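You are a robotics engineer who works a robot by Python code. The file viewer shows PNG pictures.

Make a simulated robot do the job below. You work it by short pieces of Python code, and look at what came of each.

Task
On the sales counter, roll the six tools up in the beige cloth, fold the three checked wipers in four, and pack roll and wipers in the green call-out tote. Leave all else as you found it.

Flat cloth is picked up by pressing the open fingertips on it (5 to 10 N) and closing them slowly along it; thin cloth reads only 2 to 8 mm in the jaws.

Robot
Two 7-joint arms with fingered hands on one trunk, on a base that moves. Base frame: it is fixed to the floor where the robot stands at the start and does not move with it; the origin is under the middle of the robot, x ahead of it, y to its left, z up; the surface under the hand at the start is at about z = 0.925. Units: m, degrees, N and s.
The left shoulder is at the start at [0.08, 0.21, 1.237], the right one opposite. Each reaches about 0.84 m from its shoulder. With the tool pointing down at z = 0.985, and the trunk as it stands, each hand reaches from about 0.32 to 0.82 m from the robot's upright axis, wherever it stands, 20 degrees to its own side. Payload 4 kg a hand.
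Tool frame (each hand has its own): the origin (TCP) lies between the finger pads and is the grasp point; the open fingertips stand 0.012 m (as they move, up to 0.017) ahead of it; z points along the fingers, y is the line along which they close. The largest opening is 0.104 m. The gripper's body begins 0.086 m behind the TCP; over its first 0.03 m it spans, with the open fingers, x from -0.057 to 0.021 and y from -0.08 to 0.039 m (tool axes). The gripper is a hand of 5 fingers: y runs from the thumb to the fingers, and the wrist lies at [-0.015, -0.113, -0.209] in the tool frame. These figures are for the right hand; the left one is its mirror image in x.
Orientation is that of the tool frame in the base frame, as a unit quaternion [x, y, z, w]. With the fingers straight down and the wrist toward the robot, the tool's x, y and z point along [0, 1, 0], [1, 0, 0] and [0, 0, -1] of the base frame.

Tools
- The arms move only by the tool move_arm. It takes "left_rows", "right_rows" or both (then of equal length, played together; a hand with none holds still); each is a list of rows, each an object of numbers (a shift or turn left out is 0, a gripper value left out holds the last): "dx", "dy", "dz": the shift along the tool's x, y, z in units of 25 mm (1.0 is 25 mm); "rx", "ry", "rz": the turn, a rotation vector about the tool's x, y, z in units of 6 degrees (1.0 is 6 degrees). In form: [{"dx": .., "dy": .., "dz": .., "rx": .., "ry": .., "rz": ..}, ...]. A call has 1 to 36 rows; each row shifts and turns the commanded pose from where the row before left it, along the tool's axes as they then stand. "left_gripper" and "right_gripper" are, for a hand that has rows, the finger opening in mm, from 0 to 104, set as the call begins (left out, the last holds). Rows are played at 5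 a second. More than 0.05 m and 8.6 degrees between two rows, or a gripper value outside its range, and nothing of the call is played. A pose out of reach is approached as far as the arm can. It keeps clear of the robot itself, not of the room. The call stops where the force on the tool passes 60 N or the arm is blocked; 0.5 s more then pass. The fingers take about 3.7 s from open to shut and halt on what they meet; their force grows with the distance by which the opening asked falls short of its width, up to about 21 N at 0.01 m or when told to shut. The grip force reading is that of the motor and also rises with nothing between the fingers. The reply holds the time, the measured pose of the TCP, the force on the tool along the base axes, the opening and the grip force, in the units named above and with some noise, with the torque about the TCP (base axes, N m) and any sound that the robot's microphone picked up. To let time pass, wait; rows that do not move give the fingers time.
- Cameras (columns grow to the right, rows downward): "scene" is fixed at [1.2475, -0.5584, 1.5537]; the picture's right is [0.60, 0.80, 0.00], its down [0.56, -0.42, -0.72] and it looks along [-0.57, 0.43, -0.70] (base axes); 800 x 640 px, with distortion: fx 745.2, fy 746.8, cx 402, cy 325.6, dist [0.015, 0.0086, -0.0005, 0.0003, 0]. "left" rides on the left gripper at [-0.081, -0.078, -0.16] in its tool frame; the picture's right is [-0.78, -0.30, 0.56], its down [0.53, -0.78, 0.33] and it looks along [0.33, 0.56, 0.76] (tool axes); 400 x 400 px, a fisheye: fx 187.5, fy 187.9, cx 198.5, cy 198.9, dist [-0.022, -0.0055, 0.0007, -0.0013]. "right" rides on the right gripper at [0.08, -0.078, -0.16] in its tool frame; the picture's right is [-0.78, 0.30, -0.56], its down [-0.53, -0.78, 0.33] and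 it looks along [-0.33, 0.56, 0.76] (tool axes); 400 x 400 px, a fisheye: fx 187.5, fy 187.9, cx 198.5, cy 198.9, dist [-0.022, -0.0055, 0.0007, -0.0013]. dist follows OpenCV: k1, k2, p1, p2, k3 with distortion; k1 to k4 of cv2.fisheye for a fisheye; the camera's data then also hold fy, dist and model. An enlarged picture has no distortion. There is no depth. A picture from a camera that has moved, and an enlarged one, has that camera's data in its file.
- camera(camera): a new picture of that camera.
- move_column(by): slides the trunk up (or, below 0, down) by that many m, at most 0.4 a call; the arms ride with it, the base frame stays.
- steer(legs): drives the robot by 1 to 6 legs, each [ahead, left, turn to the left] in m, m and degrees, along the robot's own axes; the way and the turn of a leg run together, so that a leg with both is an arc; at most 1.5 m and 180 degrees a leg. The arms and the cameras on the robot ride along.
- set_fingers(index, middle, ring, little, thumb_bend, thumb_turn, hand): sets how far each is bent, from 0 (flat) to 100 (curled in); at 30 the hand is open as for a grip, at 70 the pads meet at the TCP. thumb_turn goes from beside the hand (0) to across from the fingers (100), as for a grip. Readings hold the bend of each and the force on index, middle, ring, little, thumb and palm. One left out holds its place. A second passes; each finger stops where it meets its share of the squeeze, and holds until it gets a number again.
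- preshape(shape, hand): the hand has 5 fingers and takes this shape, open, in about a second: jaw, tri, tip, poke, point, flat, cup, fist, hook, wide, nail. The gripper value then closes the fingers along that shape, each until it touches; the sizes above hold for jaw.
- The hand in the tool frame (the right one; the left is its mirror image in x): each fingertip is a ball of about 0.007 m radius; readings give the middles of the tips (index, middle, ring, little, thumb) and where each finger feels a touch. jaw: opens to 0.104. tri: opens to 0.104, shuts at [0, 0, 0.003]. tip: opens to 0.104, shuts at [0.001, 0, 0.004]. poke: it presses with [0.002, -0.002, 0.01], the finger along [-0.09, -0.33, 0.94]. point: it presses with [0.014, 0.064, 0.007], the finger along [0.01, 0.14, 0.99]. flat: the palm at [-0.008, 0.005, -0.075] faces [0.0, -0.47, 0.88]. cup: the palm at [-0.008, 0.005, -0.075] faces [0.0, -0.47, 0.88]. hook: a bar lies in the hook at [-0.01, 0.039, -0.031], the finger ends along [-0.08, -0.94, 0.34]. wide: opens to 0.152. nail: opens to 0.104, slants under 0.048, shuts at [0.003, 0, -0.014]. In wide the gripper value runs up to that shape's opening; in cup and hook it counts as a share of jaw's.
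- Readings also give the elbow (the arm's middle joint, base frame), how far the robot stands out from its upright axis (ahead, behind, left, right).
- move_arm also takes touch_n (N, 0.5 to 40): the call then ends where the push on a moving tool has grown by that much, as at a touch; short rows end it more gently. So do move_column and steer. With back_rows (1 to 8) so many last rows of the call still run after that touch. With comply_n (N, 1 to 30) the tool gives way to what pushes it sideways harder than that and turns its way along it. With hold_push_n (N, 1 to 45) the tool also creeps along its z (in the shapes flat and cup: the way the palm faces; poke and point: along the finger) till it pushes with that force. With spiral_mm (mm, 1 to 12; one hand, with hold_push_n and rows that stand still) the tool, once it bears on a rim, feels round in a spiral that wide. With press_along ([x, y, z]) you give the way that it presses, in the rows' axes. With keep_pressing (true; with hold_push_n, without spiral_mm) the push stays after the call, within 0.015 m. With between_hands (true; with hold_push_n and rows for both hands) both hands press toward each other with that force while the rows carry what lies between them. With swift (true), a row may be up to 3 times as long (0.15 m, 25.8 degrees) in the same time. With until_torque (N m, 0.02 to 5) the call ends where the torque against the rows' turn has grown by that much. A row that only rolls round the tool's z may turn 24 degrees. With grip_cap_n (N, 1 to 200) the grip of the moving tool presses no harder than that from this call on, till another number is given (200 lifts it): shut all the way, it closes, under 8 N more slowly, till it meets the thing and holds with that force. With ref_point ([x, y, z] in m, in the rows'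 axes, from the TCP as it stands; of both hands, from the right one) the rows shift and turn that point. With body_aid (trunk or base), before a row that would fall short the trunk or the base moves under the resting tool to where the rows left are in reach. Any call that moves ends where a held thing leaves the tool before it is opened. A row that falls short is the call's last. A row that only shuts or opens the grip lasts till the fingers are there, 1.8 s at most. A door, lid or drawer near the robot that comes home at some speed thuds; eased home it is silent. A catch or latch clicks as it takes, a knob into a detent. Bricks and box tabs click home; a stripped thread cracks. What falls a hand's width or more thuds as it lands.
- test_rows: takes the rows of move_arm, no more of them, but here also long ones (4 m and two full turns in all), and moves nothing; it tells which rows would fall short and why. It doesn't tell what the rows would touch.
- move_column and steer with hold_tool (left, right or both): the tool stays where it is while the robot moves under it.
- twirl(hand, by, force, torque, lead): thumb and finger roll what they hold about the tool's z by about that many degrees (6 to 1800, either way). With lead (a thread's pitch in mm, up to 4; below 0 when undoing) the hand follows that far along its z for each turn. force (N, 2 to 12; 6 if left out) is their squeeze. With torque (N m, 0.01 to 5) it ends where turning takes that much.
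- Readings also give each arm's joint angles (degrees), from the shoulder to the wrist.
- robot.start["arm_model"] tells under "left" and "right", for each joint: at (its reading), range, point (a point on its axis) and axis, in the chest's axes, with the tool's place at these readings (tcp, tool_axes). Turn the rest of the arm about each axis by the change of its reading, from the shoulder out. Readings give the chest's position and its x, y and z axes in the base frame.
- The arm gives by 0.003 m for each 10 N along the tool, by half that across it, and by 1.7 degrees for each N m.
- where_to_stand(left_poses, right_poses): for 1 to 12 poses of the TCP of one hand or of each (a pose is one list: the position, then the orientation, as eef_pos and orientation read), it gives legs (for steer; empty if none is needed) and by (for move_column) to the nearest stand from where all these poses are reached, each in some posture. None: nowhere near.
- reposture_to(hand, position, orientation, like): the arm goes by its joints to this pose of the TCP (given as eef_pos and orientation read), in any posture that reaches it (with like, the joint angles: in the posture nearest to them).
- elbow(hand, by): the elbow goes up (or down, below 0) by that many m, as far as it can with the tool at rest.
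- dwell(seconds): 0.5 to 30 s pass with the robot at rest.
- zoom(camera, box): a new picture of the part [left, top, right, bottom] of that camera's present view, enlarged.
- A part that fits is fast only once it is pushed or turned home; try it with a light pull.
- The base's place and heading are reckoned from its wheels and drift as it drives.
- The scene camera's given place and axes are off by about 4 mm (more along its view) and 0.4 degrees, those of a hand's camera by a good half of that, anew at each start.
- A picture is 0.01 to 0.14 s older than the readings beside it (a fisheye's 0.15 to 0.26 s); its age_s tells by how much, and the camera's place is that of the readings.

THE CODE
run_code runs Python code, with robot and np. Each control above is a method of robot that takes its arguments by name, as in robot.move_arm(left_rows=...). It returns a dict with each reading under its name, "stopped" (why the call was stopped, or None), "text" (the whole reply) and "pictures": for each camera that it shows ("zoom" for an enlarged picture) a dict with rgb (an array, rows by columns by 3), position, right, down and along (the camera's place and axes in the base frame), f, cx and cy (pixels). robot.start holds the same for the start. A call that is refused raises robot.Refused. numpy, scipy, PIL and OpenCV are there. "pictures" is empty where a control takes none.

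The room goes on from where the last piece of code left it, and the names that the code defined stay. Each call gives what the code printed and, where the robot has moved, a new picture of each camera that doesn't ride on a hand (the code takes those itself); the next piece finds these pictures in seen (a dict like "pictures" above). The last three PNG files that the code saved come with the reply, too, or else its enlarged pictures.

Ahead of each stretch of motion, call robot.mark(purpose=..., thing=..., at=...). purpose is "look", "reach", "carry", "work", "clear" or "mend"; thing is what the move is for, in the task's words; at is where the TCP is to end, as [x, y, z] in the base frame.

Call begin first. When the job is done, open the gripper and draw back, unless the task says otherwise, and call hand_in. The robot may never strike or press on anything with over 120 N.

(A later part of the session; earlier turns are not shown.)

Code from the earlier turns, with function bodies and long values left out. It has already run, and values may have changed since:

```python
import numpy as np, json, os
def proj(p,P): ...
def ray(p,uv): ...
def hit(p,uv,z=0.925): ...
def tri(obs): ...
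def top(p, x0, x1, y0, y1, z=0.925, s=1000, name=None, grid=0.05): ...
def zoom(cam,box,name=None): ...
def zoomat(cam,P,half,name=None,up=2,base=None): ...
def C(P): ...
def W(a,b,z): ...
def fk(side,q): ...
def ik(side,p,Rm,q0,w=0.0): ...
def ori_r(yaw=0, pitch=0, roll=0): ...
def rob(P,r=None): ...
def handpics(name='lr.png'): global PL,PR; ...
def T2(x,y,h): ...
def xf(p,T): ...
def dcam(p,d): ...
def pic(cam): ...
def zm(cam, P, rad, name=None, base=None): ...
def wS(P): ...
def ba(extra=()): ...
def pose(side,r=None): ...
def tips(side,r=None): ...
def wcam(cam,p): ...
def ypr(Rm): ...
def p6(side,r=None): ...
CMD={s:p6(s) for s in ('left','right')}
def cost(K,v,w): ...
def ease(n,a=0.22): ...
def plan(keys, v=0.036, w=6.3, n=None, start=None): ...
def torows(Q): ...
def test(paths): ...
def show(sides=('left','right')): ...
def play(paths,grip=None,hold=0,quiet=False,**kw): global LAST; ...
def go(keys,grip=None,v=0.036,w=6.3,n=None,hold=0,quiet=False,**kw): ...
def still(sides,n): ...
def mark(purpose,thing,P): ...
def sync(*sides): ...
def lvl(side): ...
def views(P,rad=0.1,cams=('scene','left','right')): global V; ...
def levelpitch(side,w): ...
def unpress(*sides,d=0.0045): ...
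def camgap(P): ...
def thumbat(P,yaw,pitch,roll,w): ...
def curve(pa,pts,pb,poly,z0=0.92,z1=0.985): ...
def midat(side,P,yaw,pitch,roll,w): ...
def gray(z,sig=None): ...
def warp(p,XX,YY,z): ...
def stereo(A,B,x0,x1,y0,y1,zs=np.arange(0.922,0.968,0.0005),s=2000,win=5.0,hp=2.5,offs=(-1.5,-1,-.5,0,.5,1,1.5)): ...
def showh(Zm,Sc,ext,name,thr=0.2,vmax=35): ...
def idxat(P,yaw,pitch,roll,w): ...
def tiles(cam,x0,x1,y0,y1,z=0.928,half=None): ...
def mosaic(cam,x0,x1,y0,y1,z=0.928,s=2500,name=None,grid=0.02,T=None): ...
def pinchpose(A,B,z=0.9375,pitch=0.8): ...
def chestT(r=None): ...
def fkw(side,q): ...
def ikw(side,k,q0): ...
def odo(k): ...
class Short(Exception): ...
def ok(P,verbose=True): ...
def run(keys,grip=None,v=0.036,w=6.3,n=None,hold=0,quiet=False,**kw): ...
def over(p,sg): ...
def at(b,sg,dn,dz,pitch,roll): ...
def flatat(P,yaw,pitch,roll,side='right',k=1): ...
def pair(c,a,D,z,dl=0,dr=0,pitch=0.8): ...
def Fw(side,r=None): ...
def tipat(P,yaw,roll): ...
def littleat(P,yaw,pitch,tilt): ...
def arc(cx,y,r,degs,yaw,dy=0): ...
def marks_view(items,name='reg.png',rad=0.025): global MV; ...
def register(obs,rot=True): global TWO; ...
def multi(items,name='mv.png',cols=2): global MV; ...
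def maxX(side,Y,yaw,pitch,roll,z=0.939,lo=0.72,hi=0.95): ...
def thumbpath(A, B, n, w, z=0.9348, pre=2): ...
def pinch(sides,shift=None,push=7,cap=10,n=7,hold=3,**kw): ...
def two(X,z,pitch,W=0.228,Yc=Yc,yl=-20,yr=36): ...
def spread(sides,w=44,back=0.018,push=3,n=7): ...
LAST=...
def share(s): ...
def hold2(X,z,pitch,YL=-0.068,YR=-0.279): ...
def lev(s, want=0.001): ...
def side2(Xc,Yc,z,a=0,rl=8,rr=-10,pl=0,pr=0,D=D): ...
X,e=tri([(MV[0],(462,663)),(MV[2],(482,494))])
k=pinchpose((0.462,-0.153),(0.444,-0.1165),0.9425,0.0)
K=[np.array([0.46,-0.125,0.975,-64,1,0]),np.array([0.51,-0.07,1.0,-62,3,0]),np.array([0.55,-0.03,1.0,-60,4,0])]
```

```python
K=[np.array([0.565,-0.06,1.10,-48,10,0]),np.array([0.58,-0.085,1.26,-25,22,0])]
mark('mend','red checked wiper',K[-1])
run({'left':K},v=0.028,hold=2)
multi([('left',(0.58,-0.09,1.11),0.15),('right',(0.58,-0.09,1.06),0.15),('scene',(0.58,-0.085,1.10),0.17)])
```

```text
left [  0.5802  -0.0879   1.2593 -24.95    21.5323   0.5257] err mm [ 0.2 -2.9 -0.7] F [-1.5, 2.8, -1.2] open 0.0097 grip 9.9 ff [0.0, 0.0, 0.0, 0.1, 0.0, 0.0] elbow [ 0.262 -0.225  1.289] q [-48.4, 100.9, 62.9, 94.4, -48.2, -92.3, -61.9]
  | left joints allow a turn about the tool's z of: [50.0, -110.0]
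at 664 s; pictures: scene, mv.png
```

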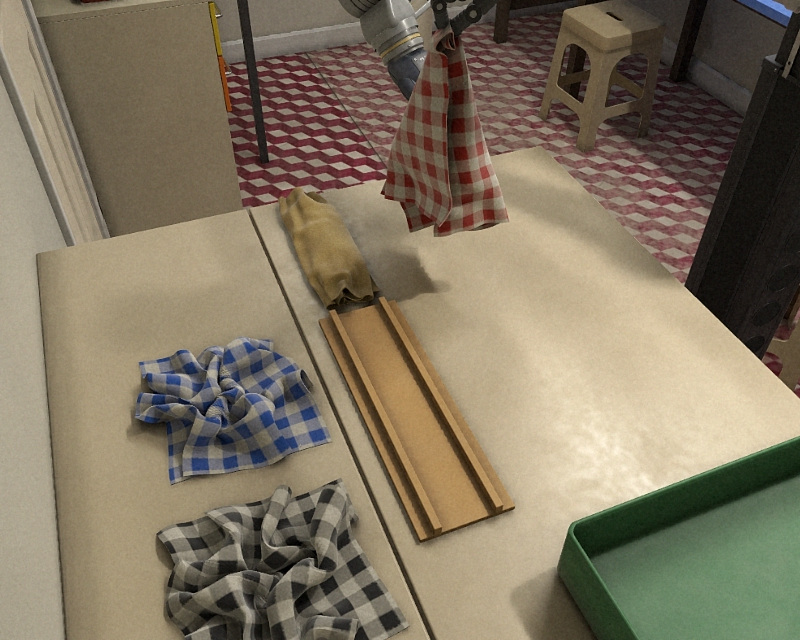

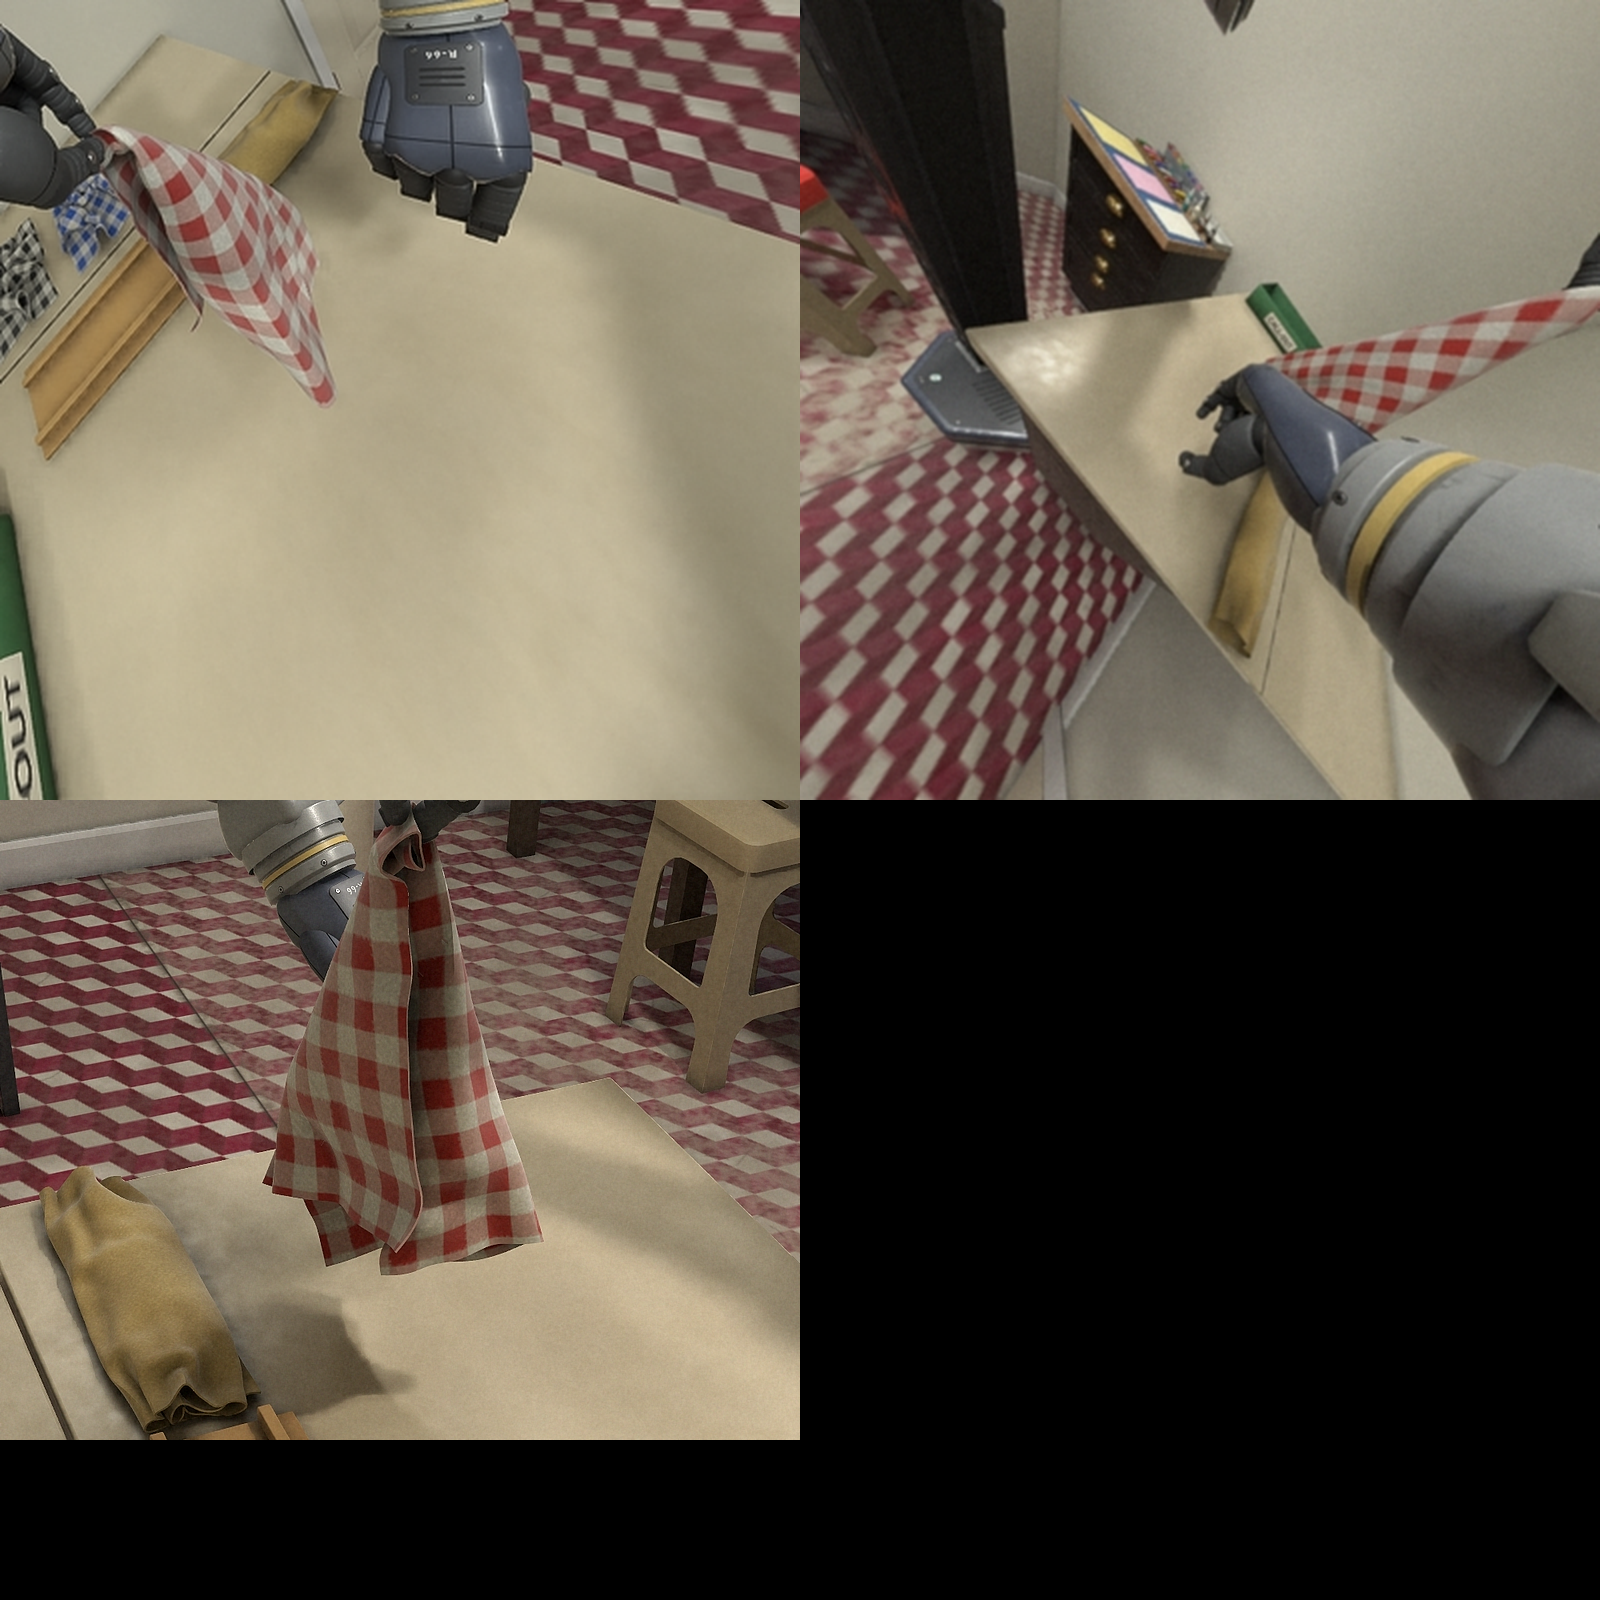

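```python
multi([('scene',(0.58,-0.085,1.235),0.05),('scene',(0.58,-0.085,1.03),0.075),('left',(0.58,-0.088,1.23),0.05),('left',(0.575,-0.085,1.04),0.11)])
```

```text
at 668 s; pictures: mv.png
```

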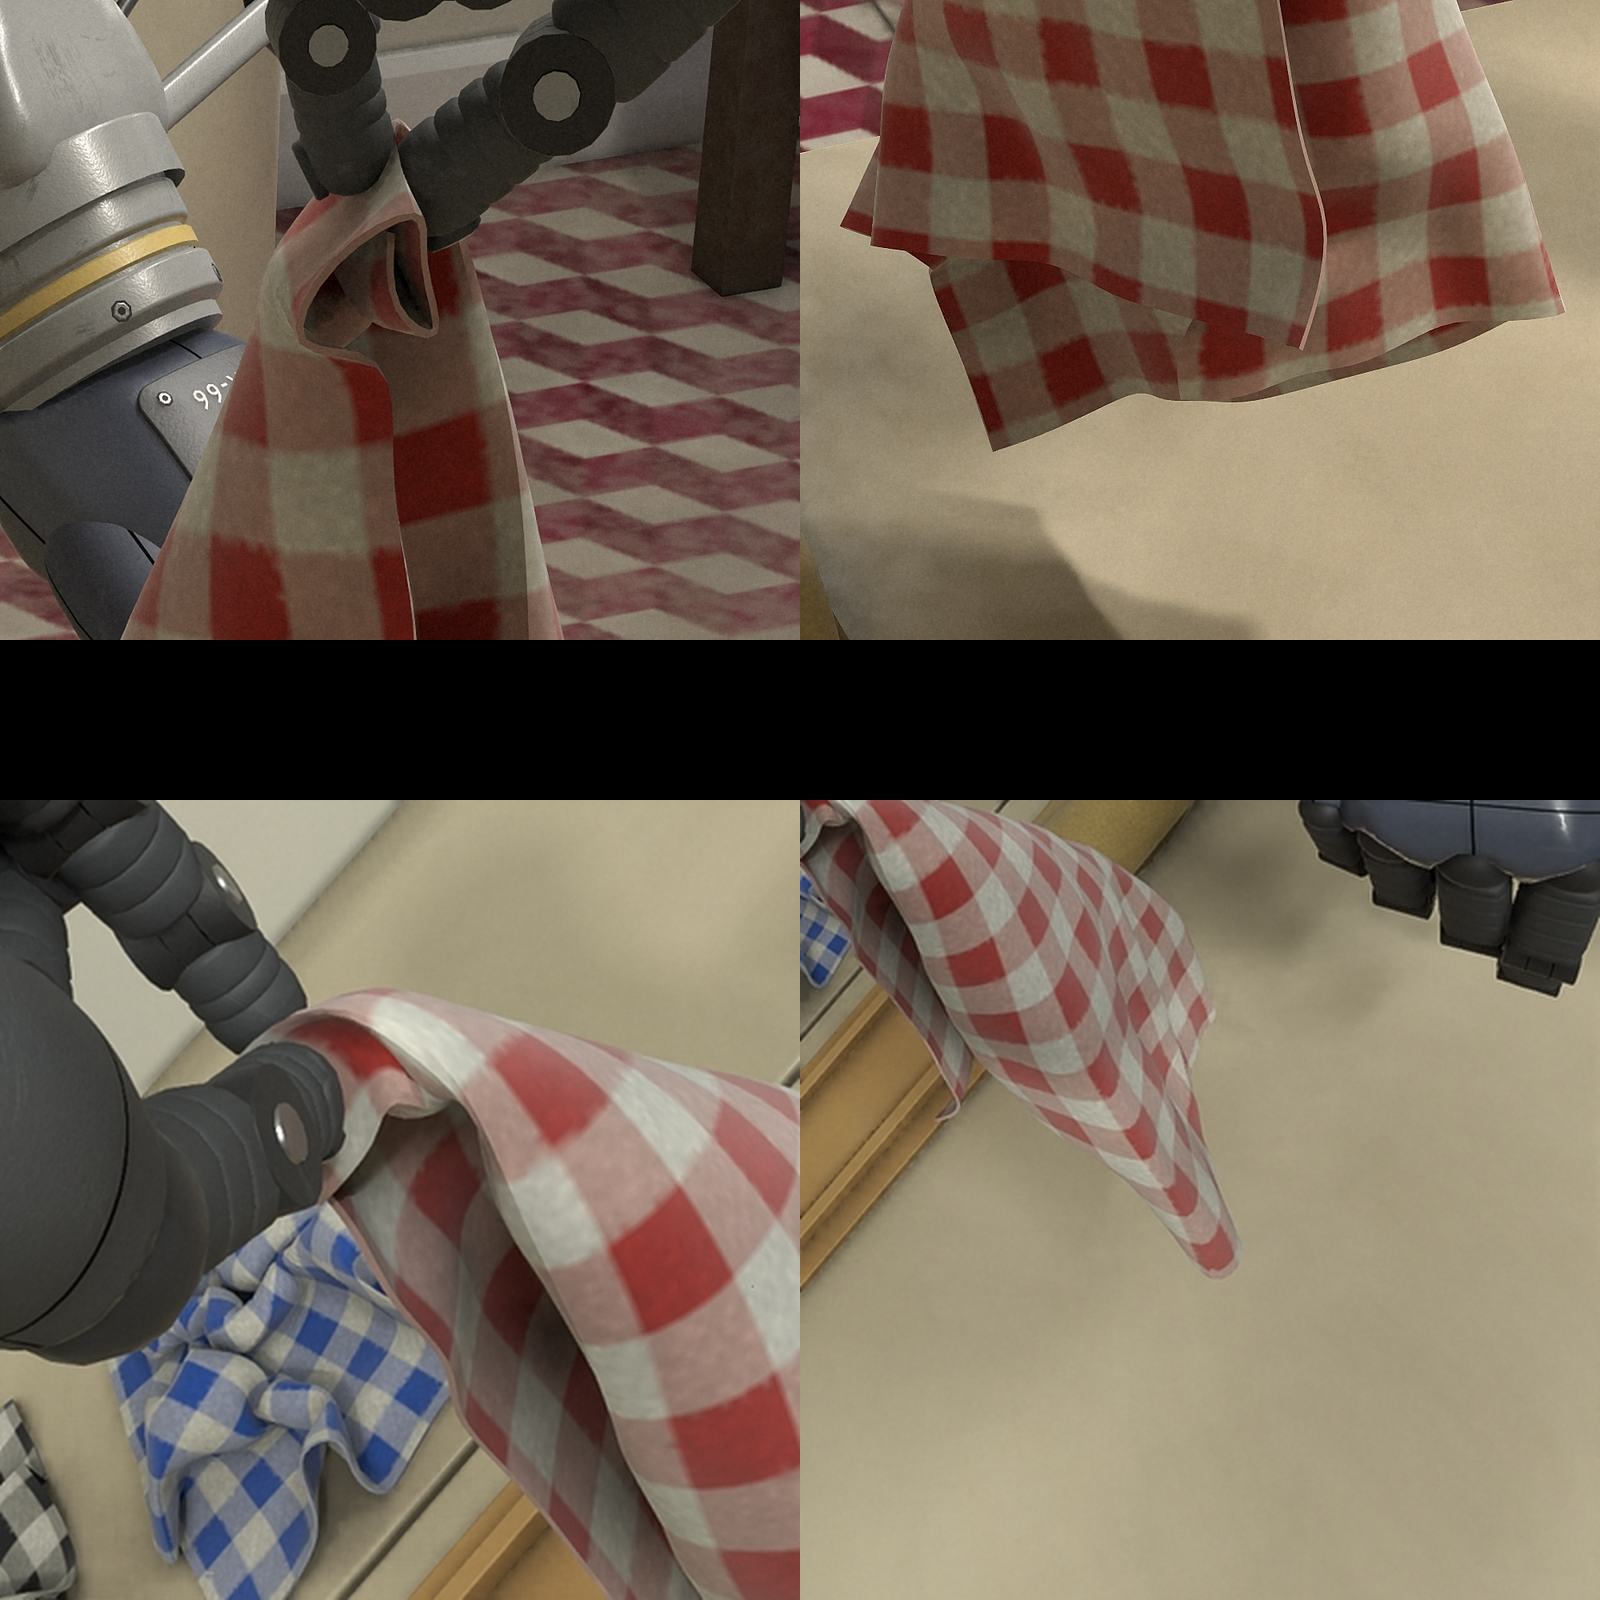

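```python
print('TR',tri([(MV[1],(502,348)),(MV[3],(138,318))]))
print('edge',tri([(MV[1],(526,255)),(MV[3],(160,297))]))
print('lobe',tri([(MV[1],(763,312)),(MV[3],(420,478))]))
for z in (0.98,1.0,1.02,1.04,1.06): print(z,hit(MV[1],(193,450),z),hit(MV[1],(72,243),z),hit(MV[1],(380,398),z))
for yl in (10,25):
  for h,rl in ((35,70),(50,70),(35,55),(50,55)):
    P=plan({'left':[[0.58,-0.07,1.28,yl/2-12,20,0],[0.58,-0.06,1.30,yl,18,0]],'right':[[0.47,-0.24,1.07,60,10,30],[0.53,-0.12,1.11,h-90,0,rl]]})
    print(yl,h,rl,ok(P),len(P['left']))
```

```text
TR (array([ 0.5831, -0.0247,  1.0629]), [0.0009183365810573343, 0.0009183365810572989])
edge (array([ 0.5735, -0.0401,  1.0757]), [0.0013943180782641548, 0.0013943180782643133])
lobe (array([ 0.494 , -0.066 ,  1.0224]), [0.0006084944997918756, 0.0006084944997919307])
0.98 [ 0.6197 -0.1163  0.98  ] [ 0.6173 -0.2097  0.98  ] [ 0.5686 -0.1194  0.98  ]
1.0 [ 0.6292 -0.092   1.    ] [ 0.6269 -0.1822  1.    ] [ 0.5799 -0.095   1.    ]
1.02 [ 0.6387 -0.0678  1.02  ] [ 0.6365 -0.1547  1.02  ] [ 0.5912 -0.0707  1.02  ]
1.04 [ 0.6481 -0.0435  1.04  ] [ 0.646  -0.1272  1.04  ] [ 0.6024 -0.0463  1.04  ]
1.06 [ 0.6576 -0.0193  1.06  ] [ 0.6556 -0.0996  1.06  ] [ 0.6137 -0.0219  1.06  ]
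10 35 70 True 35
10 50 70 True 33
10 35 55 True 35
10 50 55 True 32
right hand would fall short: row 27 (row 27: the arm would meet the other arm; short by 0.006 m and 4.0 degrees; another posture of the arm reaches the last pose; with body_aid the robot looks for a place from which the rows are in reach)
25 35 70 False 35
25 50 70 True 33
25 35 55 True 35
25 50 55 True 32
at 671 s; pictures: scene
```

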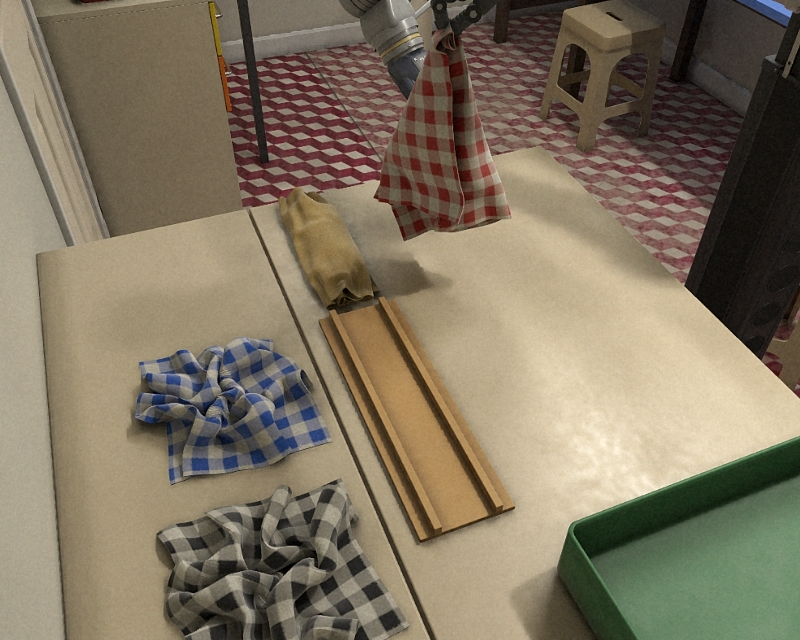

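```python
def rot2(v,a): a=np.radians(a); return np.array([v[0]*np.cos(a)-v[1]*np.sin(a),v[0]*np.sin(a)+v[1]*np.cos(a),*v[2:]])
off=np.array([0.003,0.055,-0.185])
for (Lp,yl) in (((0.62,-0.14,1.30),25),((0.62,-0.12,1.30),40),((0.62,-0.10,1.30),55)):
  for rl in (55,75):
    h=-35+(yl+25); G=np.array(Lp)+rot2(off,yl+25); z=ori_r(h-90,0,rl)[:,2]
    pre=G-0.05*z
    P=plan({'left':[[0.60,-0.10,1.285,(yl-25)/2,20,0],[*Lp,yl,15,0],[*Lp,yl,15,0]],'right':[[0.45,-0.26,1.08,(115+h-90)/2,5,rl/2],[*pre,h-90,0,rl],[*(G+0.01*z),h-90,0,rl]]})
    q,e=ikw('right',[*G,h-90,0,rl],[10,45,-50,110,0,-60,0])
    print(Lp,yl,h,rl,ok(P,False),len(P['left']),np.round(G,3),np.round(q),round(e,2),np.round(fkw('right',q)[2][3],3))
```

```text
(0.62, -0.14, 1.3) 25 15 55 False 41 [ 0.58  -0.102  1.115] [ -38.   56.  -24.   68.  -43. -104.  131.] 0.03 [ 0.273 -0.269  1.059]
(0.62, -0.14, 1.3) 25 15 75 True 42 [ 0.58  -0.102  1.115] [-35.  47. -32.  72. -54. -95. 149.] 0.03 [ 0.257 -0.3    1.025]
(0.62, -0.12, 1.3) 40 30 55 True 38 [ 0.571 -0.094  1.115] [-38.  48. -17.  82. -42. -93. 117.] 0.04 [ 0.248 -0.285  1.026]
(0.62, -0.12, 1.3) 40 30 75 True 39 [ 0.571 -0.094  1.115] [-35.  37. -22.  86. -54. -78. 137.] 0.04 [ 0.219 -0.321  0.99 ]
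(0.62, -0.1, 1.3) 55 45 55 False 35 [ 0.566 -0.087  1.115] [-33.  43. -17.  91. -30. -85. 104.] 0.04 [ 0.244 -0.312  1.009]
(0.62, -0.1, 1.3) 55 45 75 True 36 [ 0.566 -0.087  1.115] [-23.  32. -29.  95. -39. -66. 127.] 0.02 [ 0.216 -0.362  0.978]
at 671 s; pictures: scene
```

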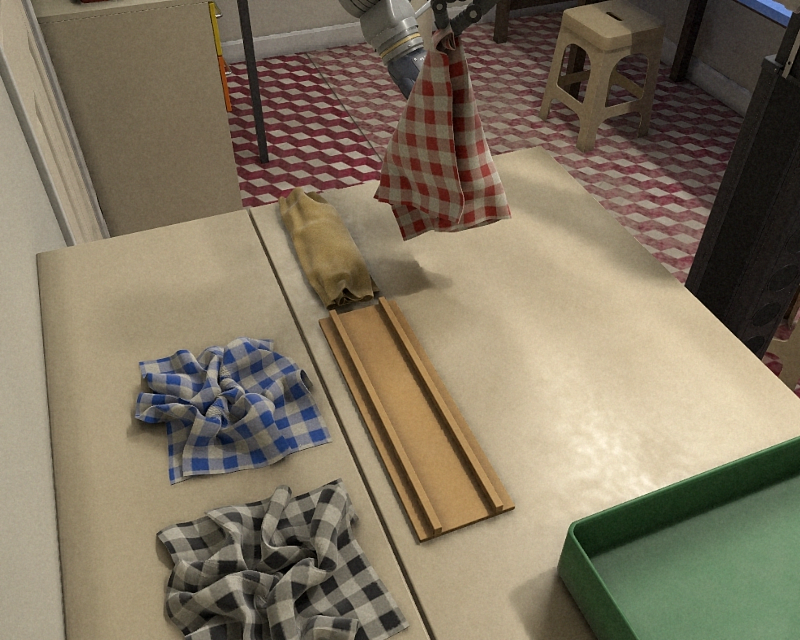

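```python
Lp=(0.62,-0.12,1.30); yl=40; h=30; rl=70
G=np.array(Lp)+rot2(off,yl+25); z=ori_r(h-90,0,rl)[:,2]; pre=G-0.065*z
KL=[[0.60,-0.10,1.285,8,20,0],[*Lp,yl,15,0]]; KR=[[0.44,-0.25,1.08,(115+h-90)/2,5,rl/2],[*pre,h-90,0,rl]]
P=plan({'left':KL,'right':KR},w=7.5); print(len(P['left'])); assert ok(P)
mark('mend','red checked wiper',pre)
play(P,grip={'right':36},hold=0)
LAST=robot.dwell(seconds=1.0)
multi([('right',G,0.07),('left',G,0.08),('scene',G,0.09),('right',G+[0,0,0.03],0.16)])
```

```text
31
left [ 0.6203 -0.1224  1.2992 40.1105 15.2045  0.6553] err mm [ 0.3 -2.4 -0.8] F [-1.1, 0.1, -0.2] open 0.0097 grip 10.2 ff [0.0, 0.0, 0.0, 0.0, 0.0, 0.0] elbow [0.37  0.015 1.32 ] q [-2.4, 107.1, -64.2, 53.6, 29.4, -115.8, 69.5]
right [  0.5185  -0.1241   1.135  -59.7055   0.2014  69.9374] err mm [-0.   0.5 -2.2] F [-3.2, -2.6, -0.7] open 0.0359 grip 0.0 ff [0.1, 0.0, 0.0, 0.1, 0.0, 0.0] elbow [ 0.314 -0.392  1.054] q [-9.1, 53.1, -66.0, 100.6, -26.4, -106.8, 145.0]
  | left joints allow a turn about the tool's z of: [130.0, 0.0]
  | right joints allow a turn about the tool's z of: [160.0, -150.0]
at 682 s; pictures: scene, mv.png
```

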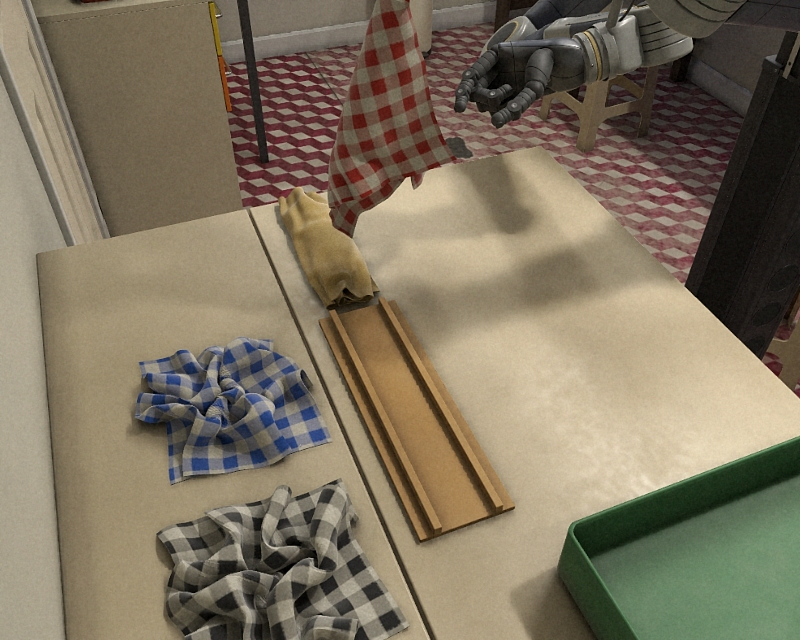

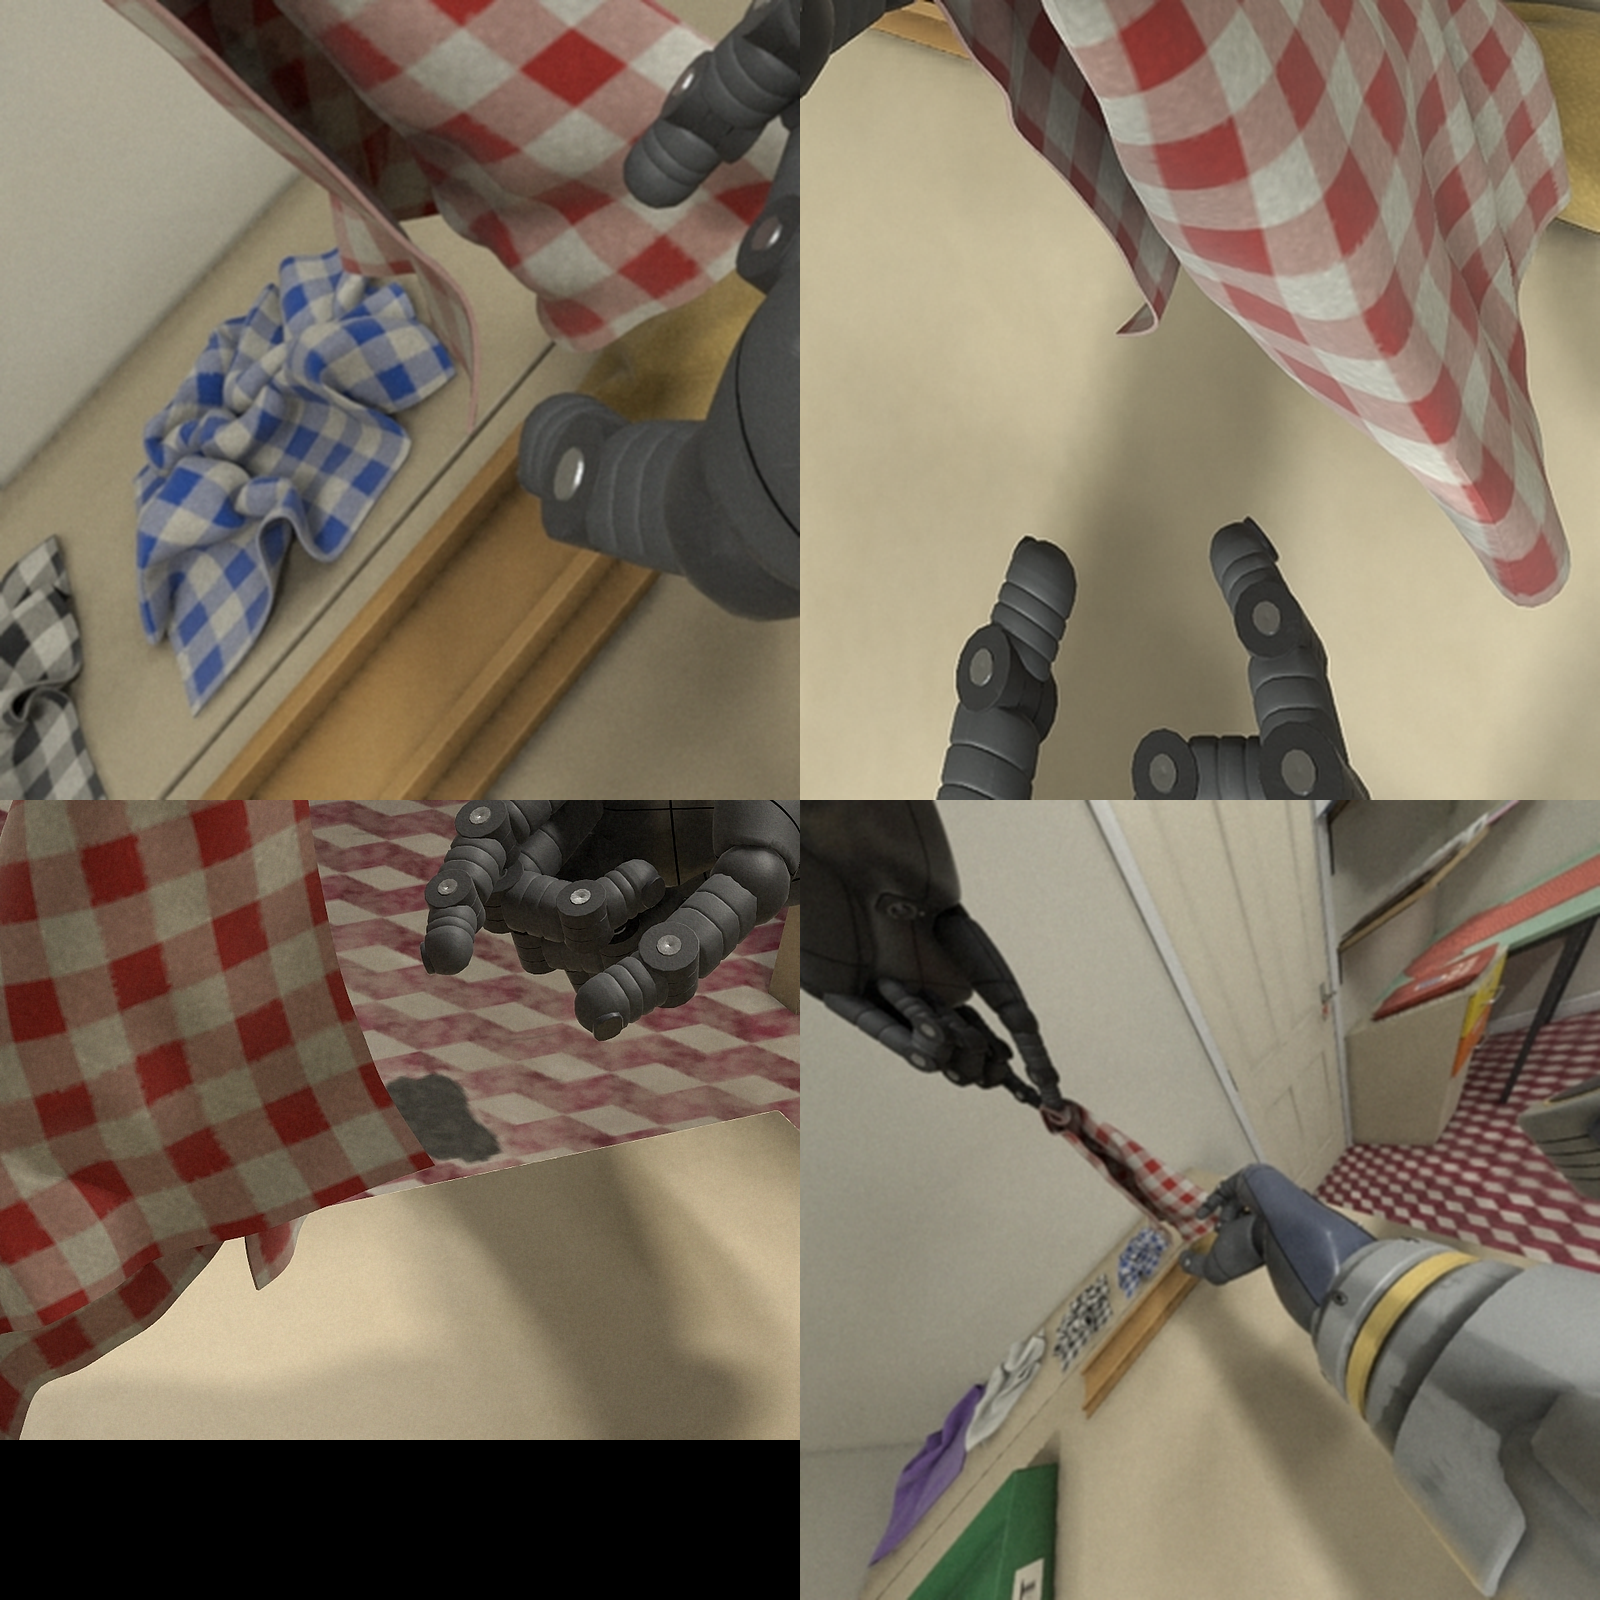

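```python
print('TR',tri([(MV[0],(471,433)),(MV[1],(316,333))]),tri([(MV[0],(471,433)),(MV[2],(436,366))]),tri([(MV[1],(316,333)),(MV[2],(436,366))]))
print('e1',tri([(MV[0],(472,315)),(MV[1],(356,322))]))
# points of the flap seen by the scene camera, cut with rays of the right camera
for uv in ((400,315),(365,255),(335,170)):
    best=min(((tri([(MV[2],uv),(MV[0],p)])[1][0],p) for p in [tuple(np.array(a)+(np.array(b)-np.array(a))*t) for a,b in zip([(475,400),(476,350),(468,305),(430,265),(370,205),(290,135),(200,55)],[(476,350),(468,305),(430,265),(370,205),(290,135),(200,55),(140,0)]) for t in np.linspace(0,1,12)]))
    print(uv,np.round(best[1]),tri([(MV[2],uv),(MV[0],best[1])]))
print('bottom',tri([(MV[0],(345,272)),(MV[2],(128,478))]),tri([(MV[0],(412,272)),(MV[2],(330,406))]))
print(tips('right')[[0,4]], ori_r(*CMD['right'][3:]))
```

```text
TR (array([ 0.563 , -0.0849,  1.1025]), [0.0005896931736235254, 0.0005896931736234564]) (array([ 0.5629, -0.0858,  1.1026]), [0.00047008605000466934, 0.00047008605000463226]) (array([ 0.5634, -0.085 ,  1.1036]), [0.0002659418271607192, 0.0002659418271607063])
e1 (array([ 0.5708, -0.1025,  1.1163]), [0.000575745754016871, 0.0005757457540168335])
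(400, 315) [475. 342.] (array([ 0.5687, -0.0994,  1.1126]), [4.6014087757040035e-05, 4.6014087757086676e-05])
(365, 255) [425. 260.] (array([ 0.5773, -0.1051,  1.1295]), [0.00022019358787082606, 0.0002201935878709499])
(335, 170) [319. 160.] (array([ 0.5871, -0.1059,  1.1565]), [0.00017487897433396304, 0.00017487897433393168])
bottom (array([ 0.6562, -0.083 ,  1.0918]), [0.0017333894025608411, 0.0017333894025610785]) (array([ 0.6   , -0.0924,  1.1044]), [0.010922737626624837, 0.010922737626624646])
[[ 0.5347 -0.145   1.1335]
 [ 0.5074 -0.1001  1.1336]] [[ 0.2962  0.5     0.8138]
 [ 0.171  -0.866   0.4698]
 [ 0.9397  0.     -0.342 ]]
at 682 s; pictures: none, as the robot has not moved
```

```python
k=np.array([0.588,-0.103,1.120,-68,0,70])
mark('mend','red checked wiper',k)
run({'right':[k]},grip={'right':26},v=0.012)
multi([('right',k[:3],0.05),('left',k[:3],0.05),('scene',k[:3],0.05)])
```

```text
right [  0.588   -0.1027   1.1177 -67.9663   0.0826  69.9193] err mm [ 0.   0.3 -2.3] F [-2.5, -2.0, -2.0] open 0.0244 grip 0.0 ff [0.1, 0.0, 0.0, 0.0, 0.0, 0.0] elbow [ 0.309 -0.346  1.058] q [-19.6, 54.8, -54.2, 78.3, -31.5, -99.3, 148.7]
  | right joints allow a turn about the tool's z of: [150.0, -220.0]
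at 684 s; pictures: scene, mv.png
```

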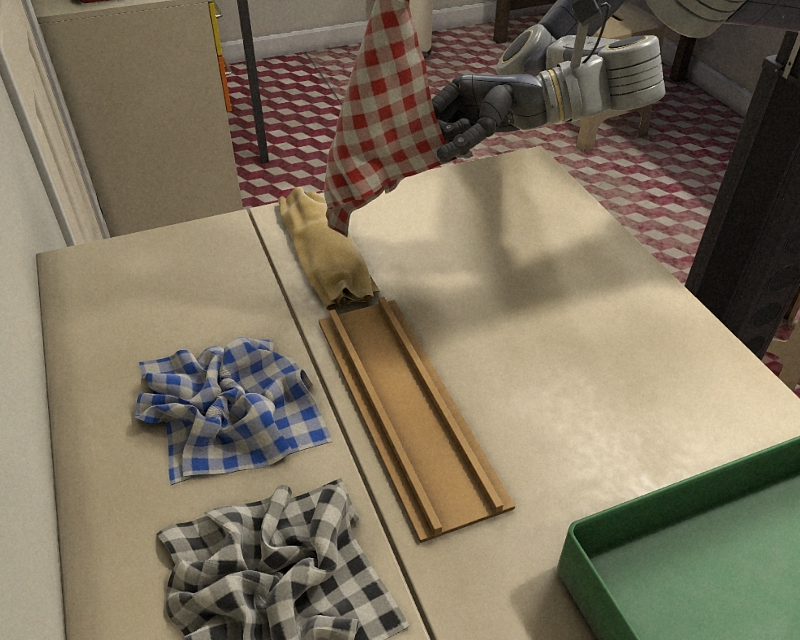

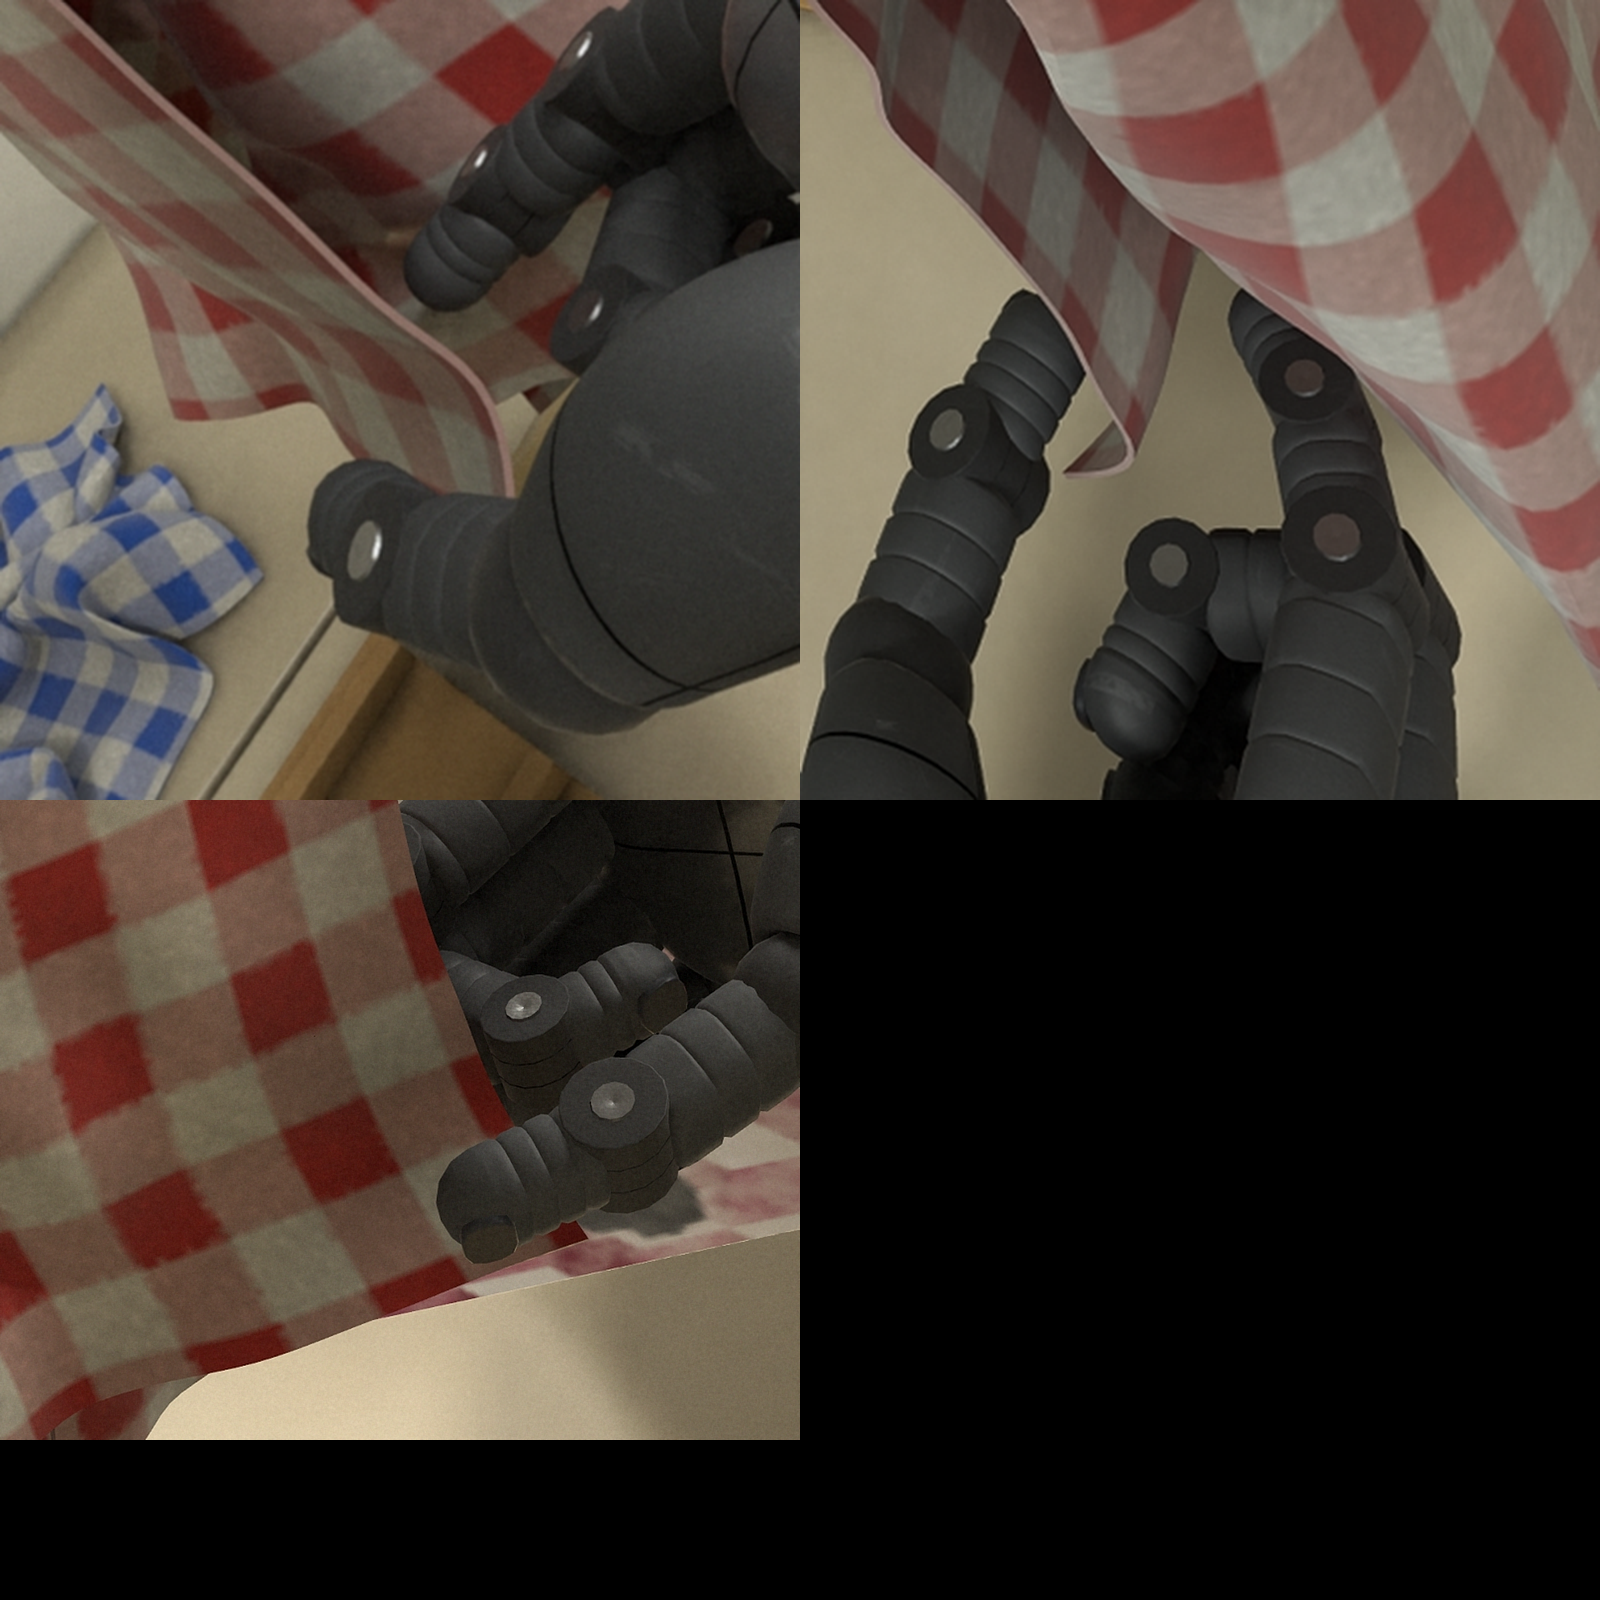

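```python
k=CMD['right']+[0.002,0.001,0.002,0,0,0]
play({'right':np.array([CMD['right']]+[k]*7)},grip={'right':0},grip_cap_n=10)
multi([('right',k[:3],0.05),('left',k[:3],0.05)])
```

```text
right [  0.59    -0.1012   1.1198 -67.8337   0.1753  69.9136] err mm [-0.   0.8 -2.2] F [-3.0, -2.7, -0.9] open 0.0 grip 9.6 ff [0.1, 0.1, 0.0, 0.1, 0.0, 0.0] elbow [ 0.31  -0.344  1.06 ] q [-19.9, 55.3, -53.9, 77.7, -31.3, -99.0, 148.6]
  | right joints allow a turn about the tool's z of: [150.0, -220.0]
at 687 s; pictures: scene, mv.png
```

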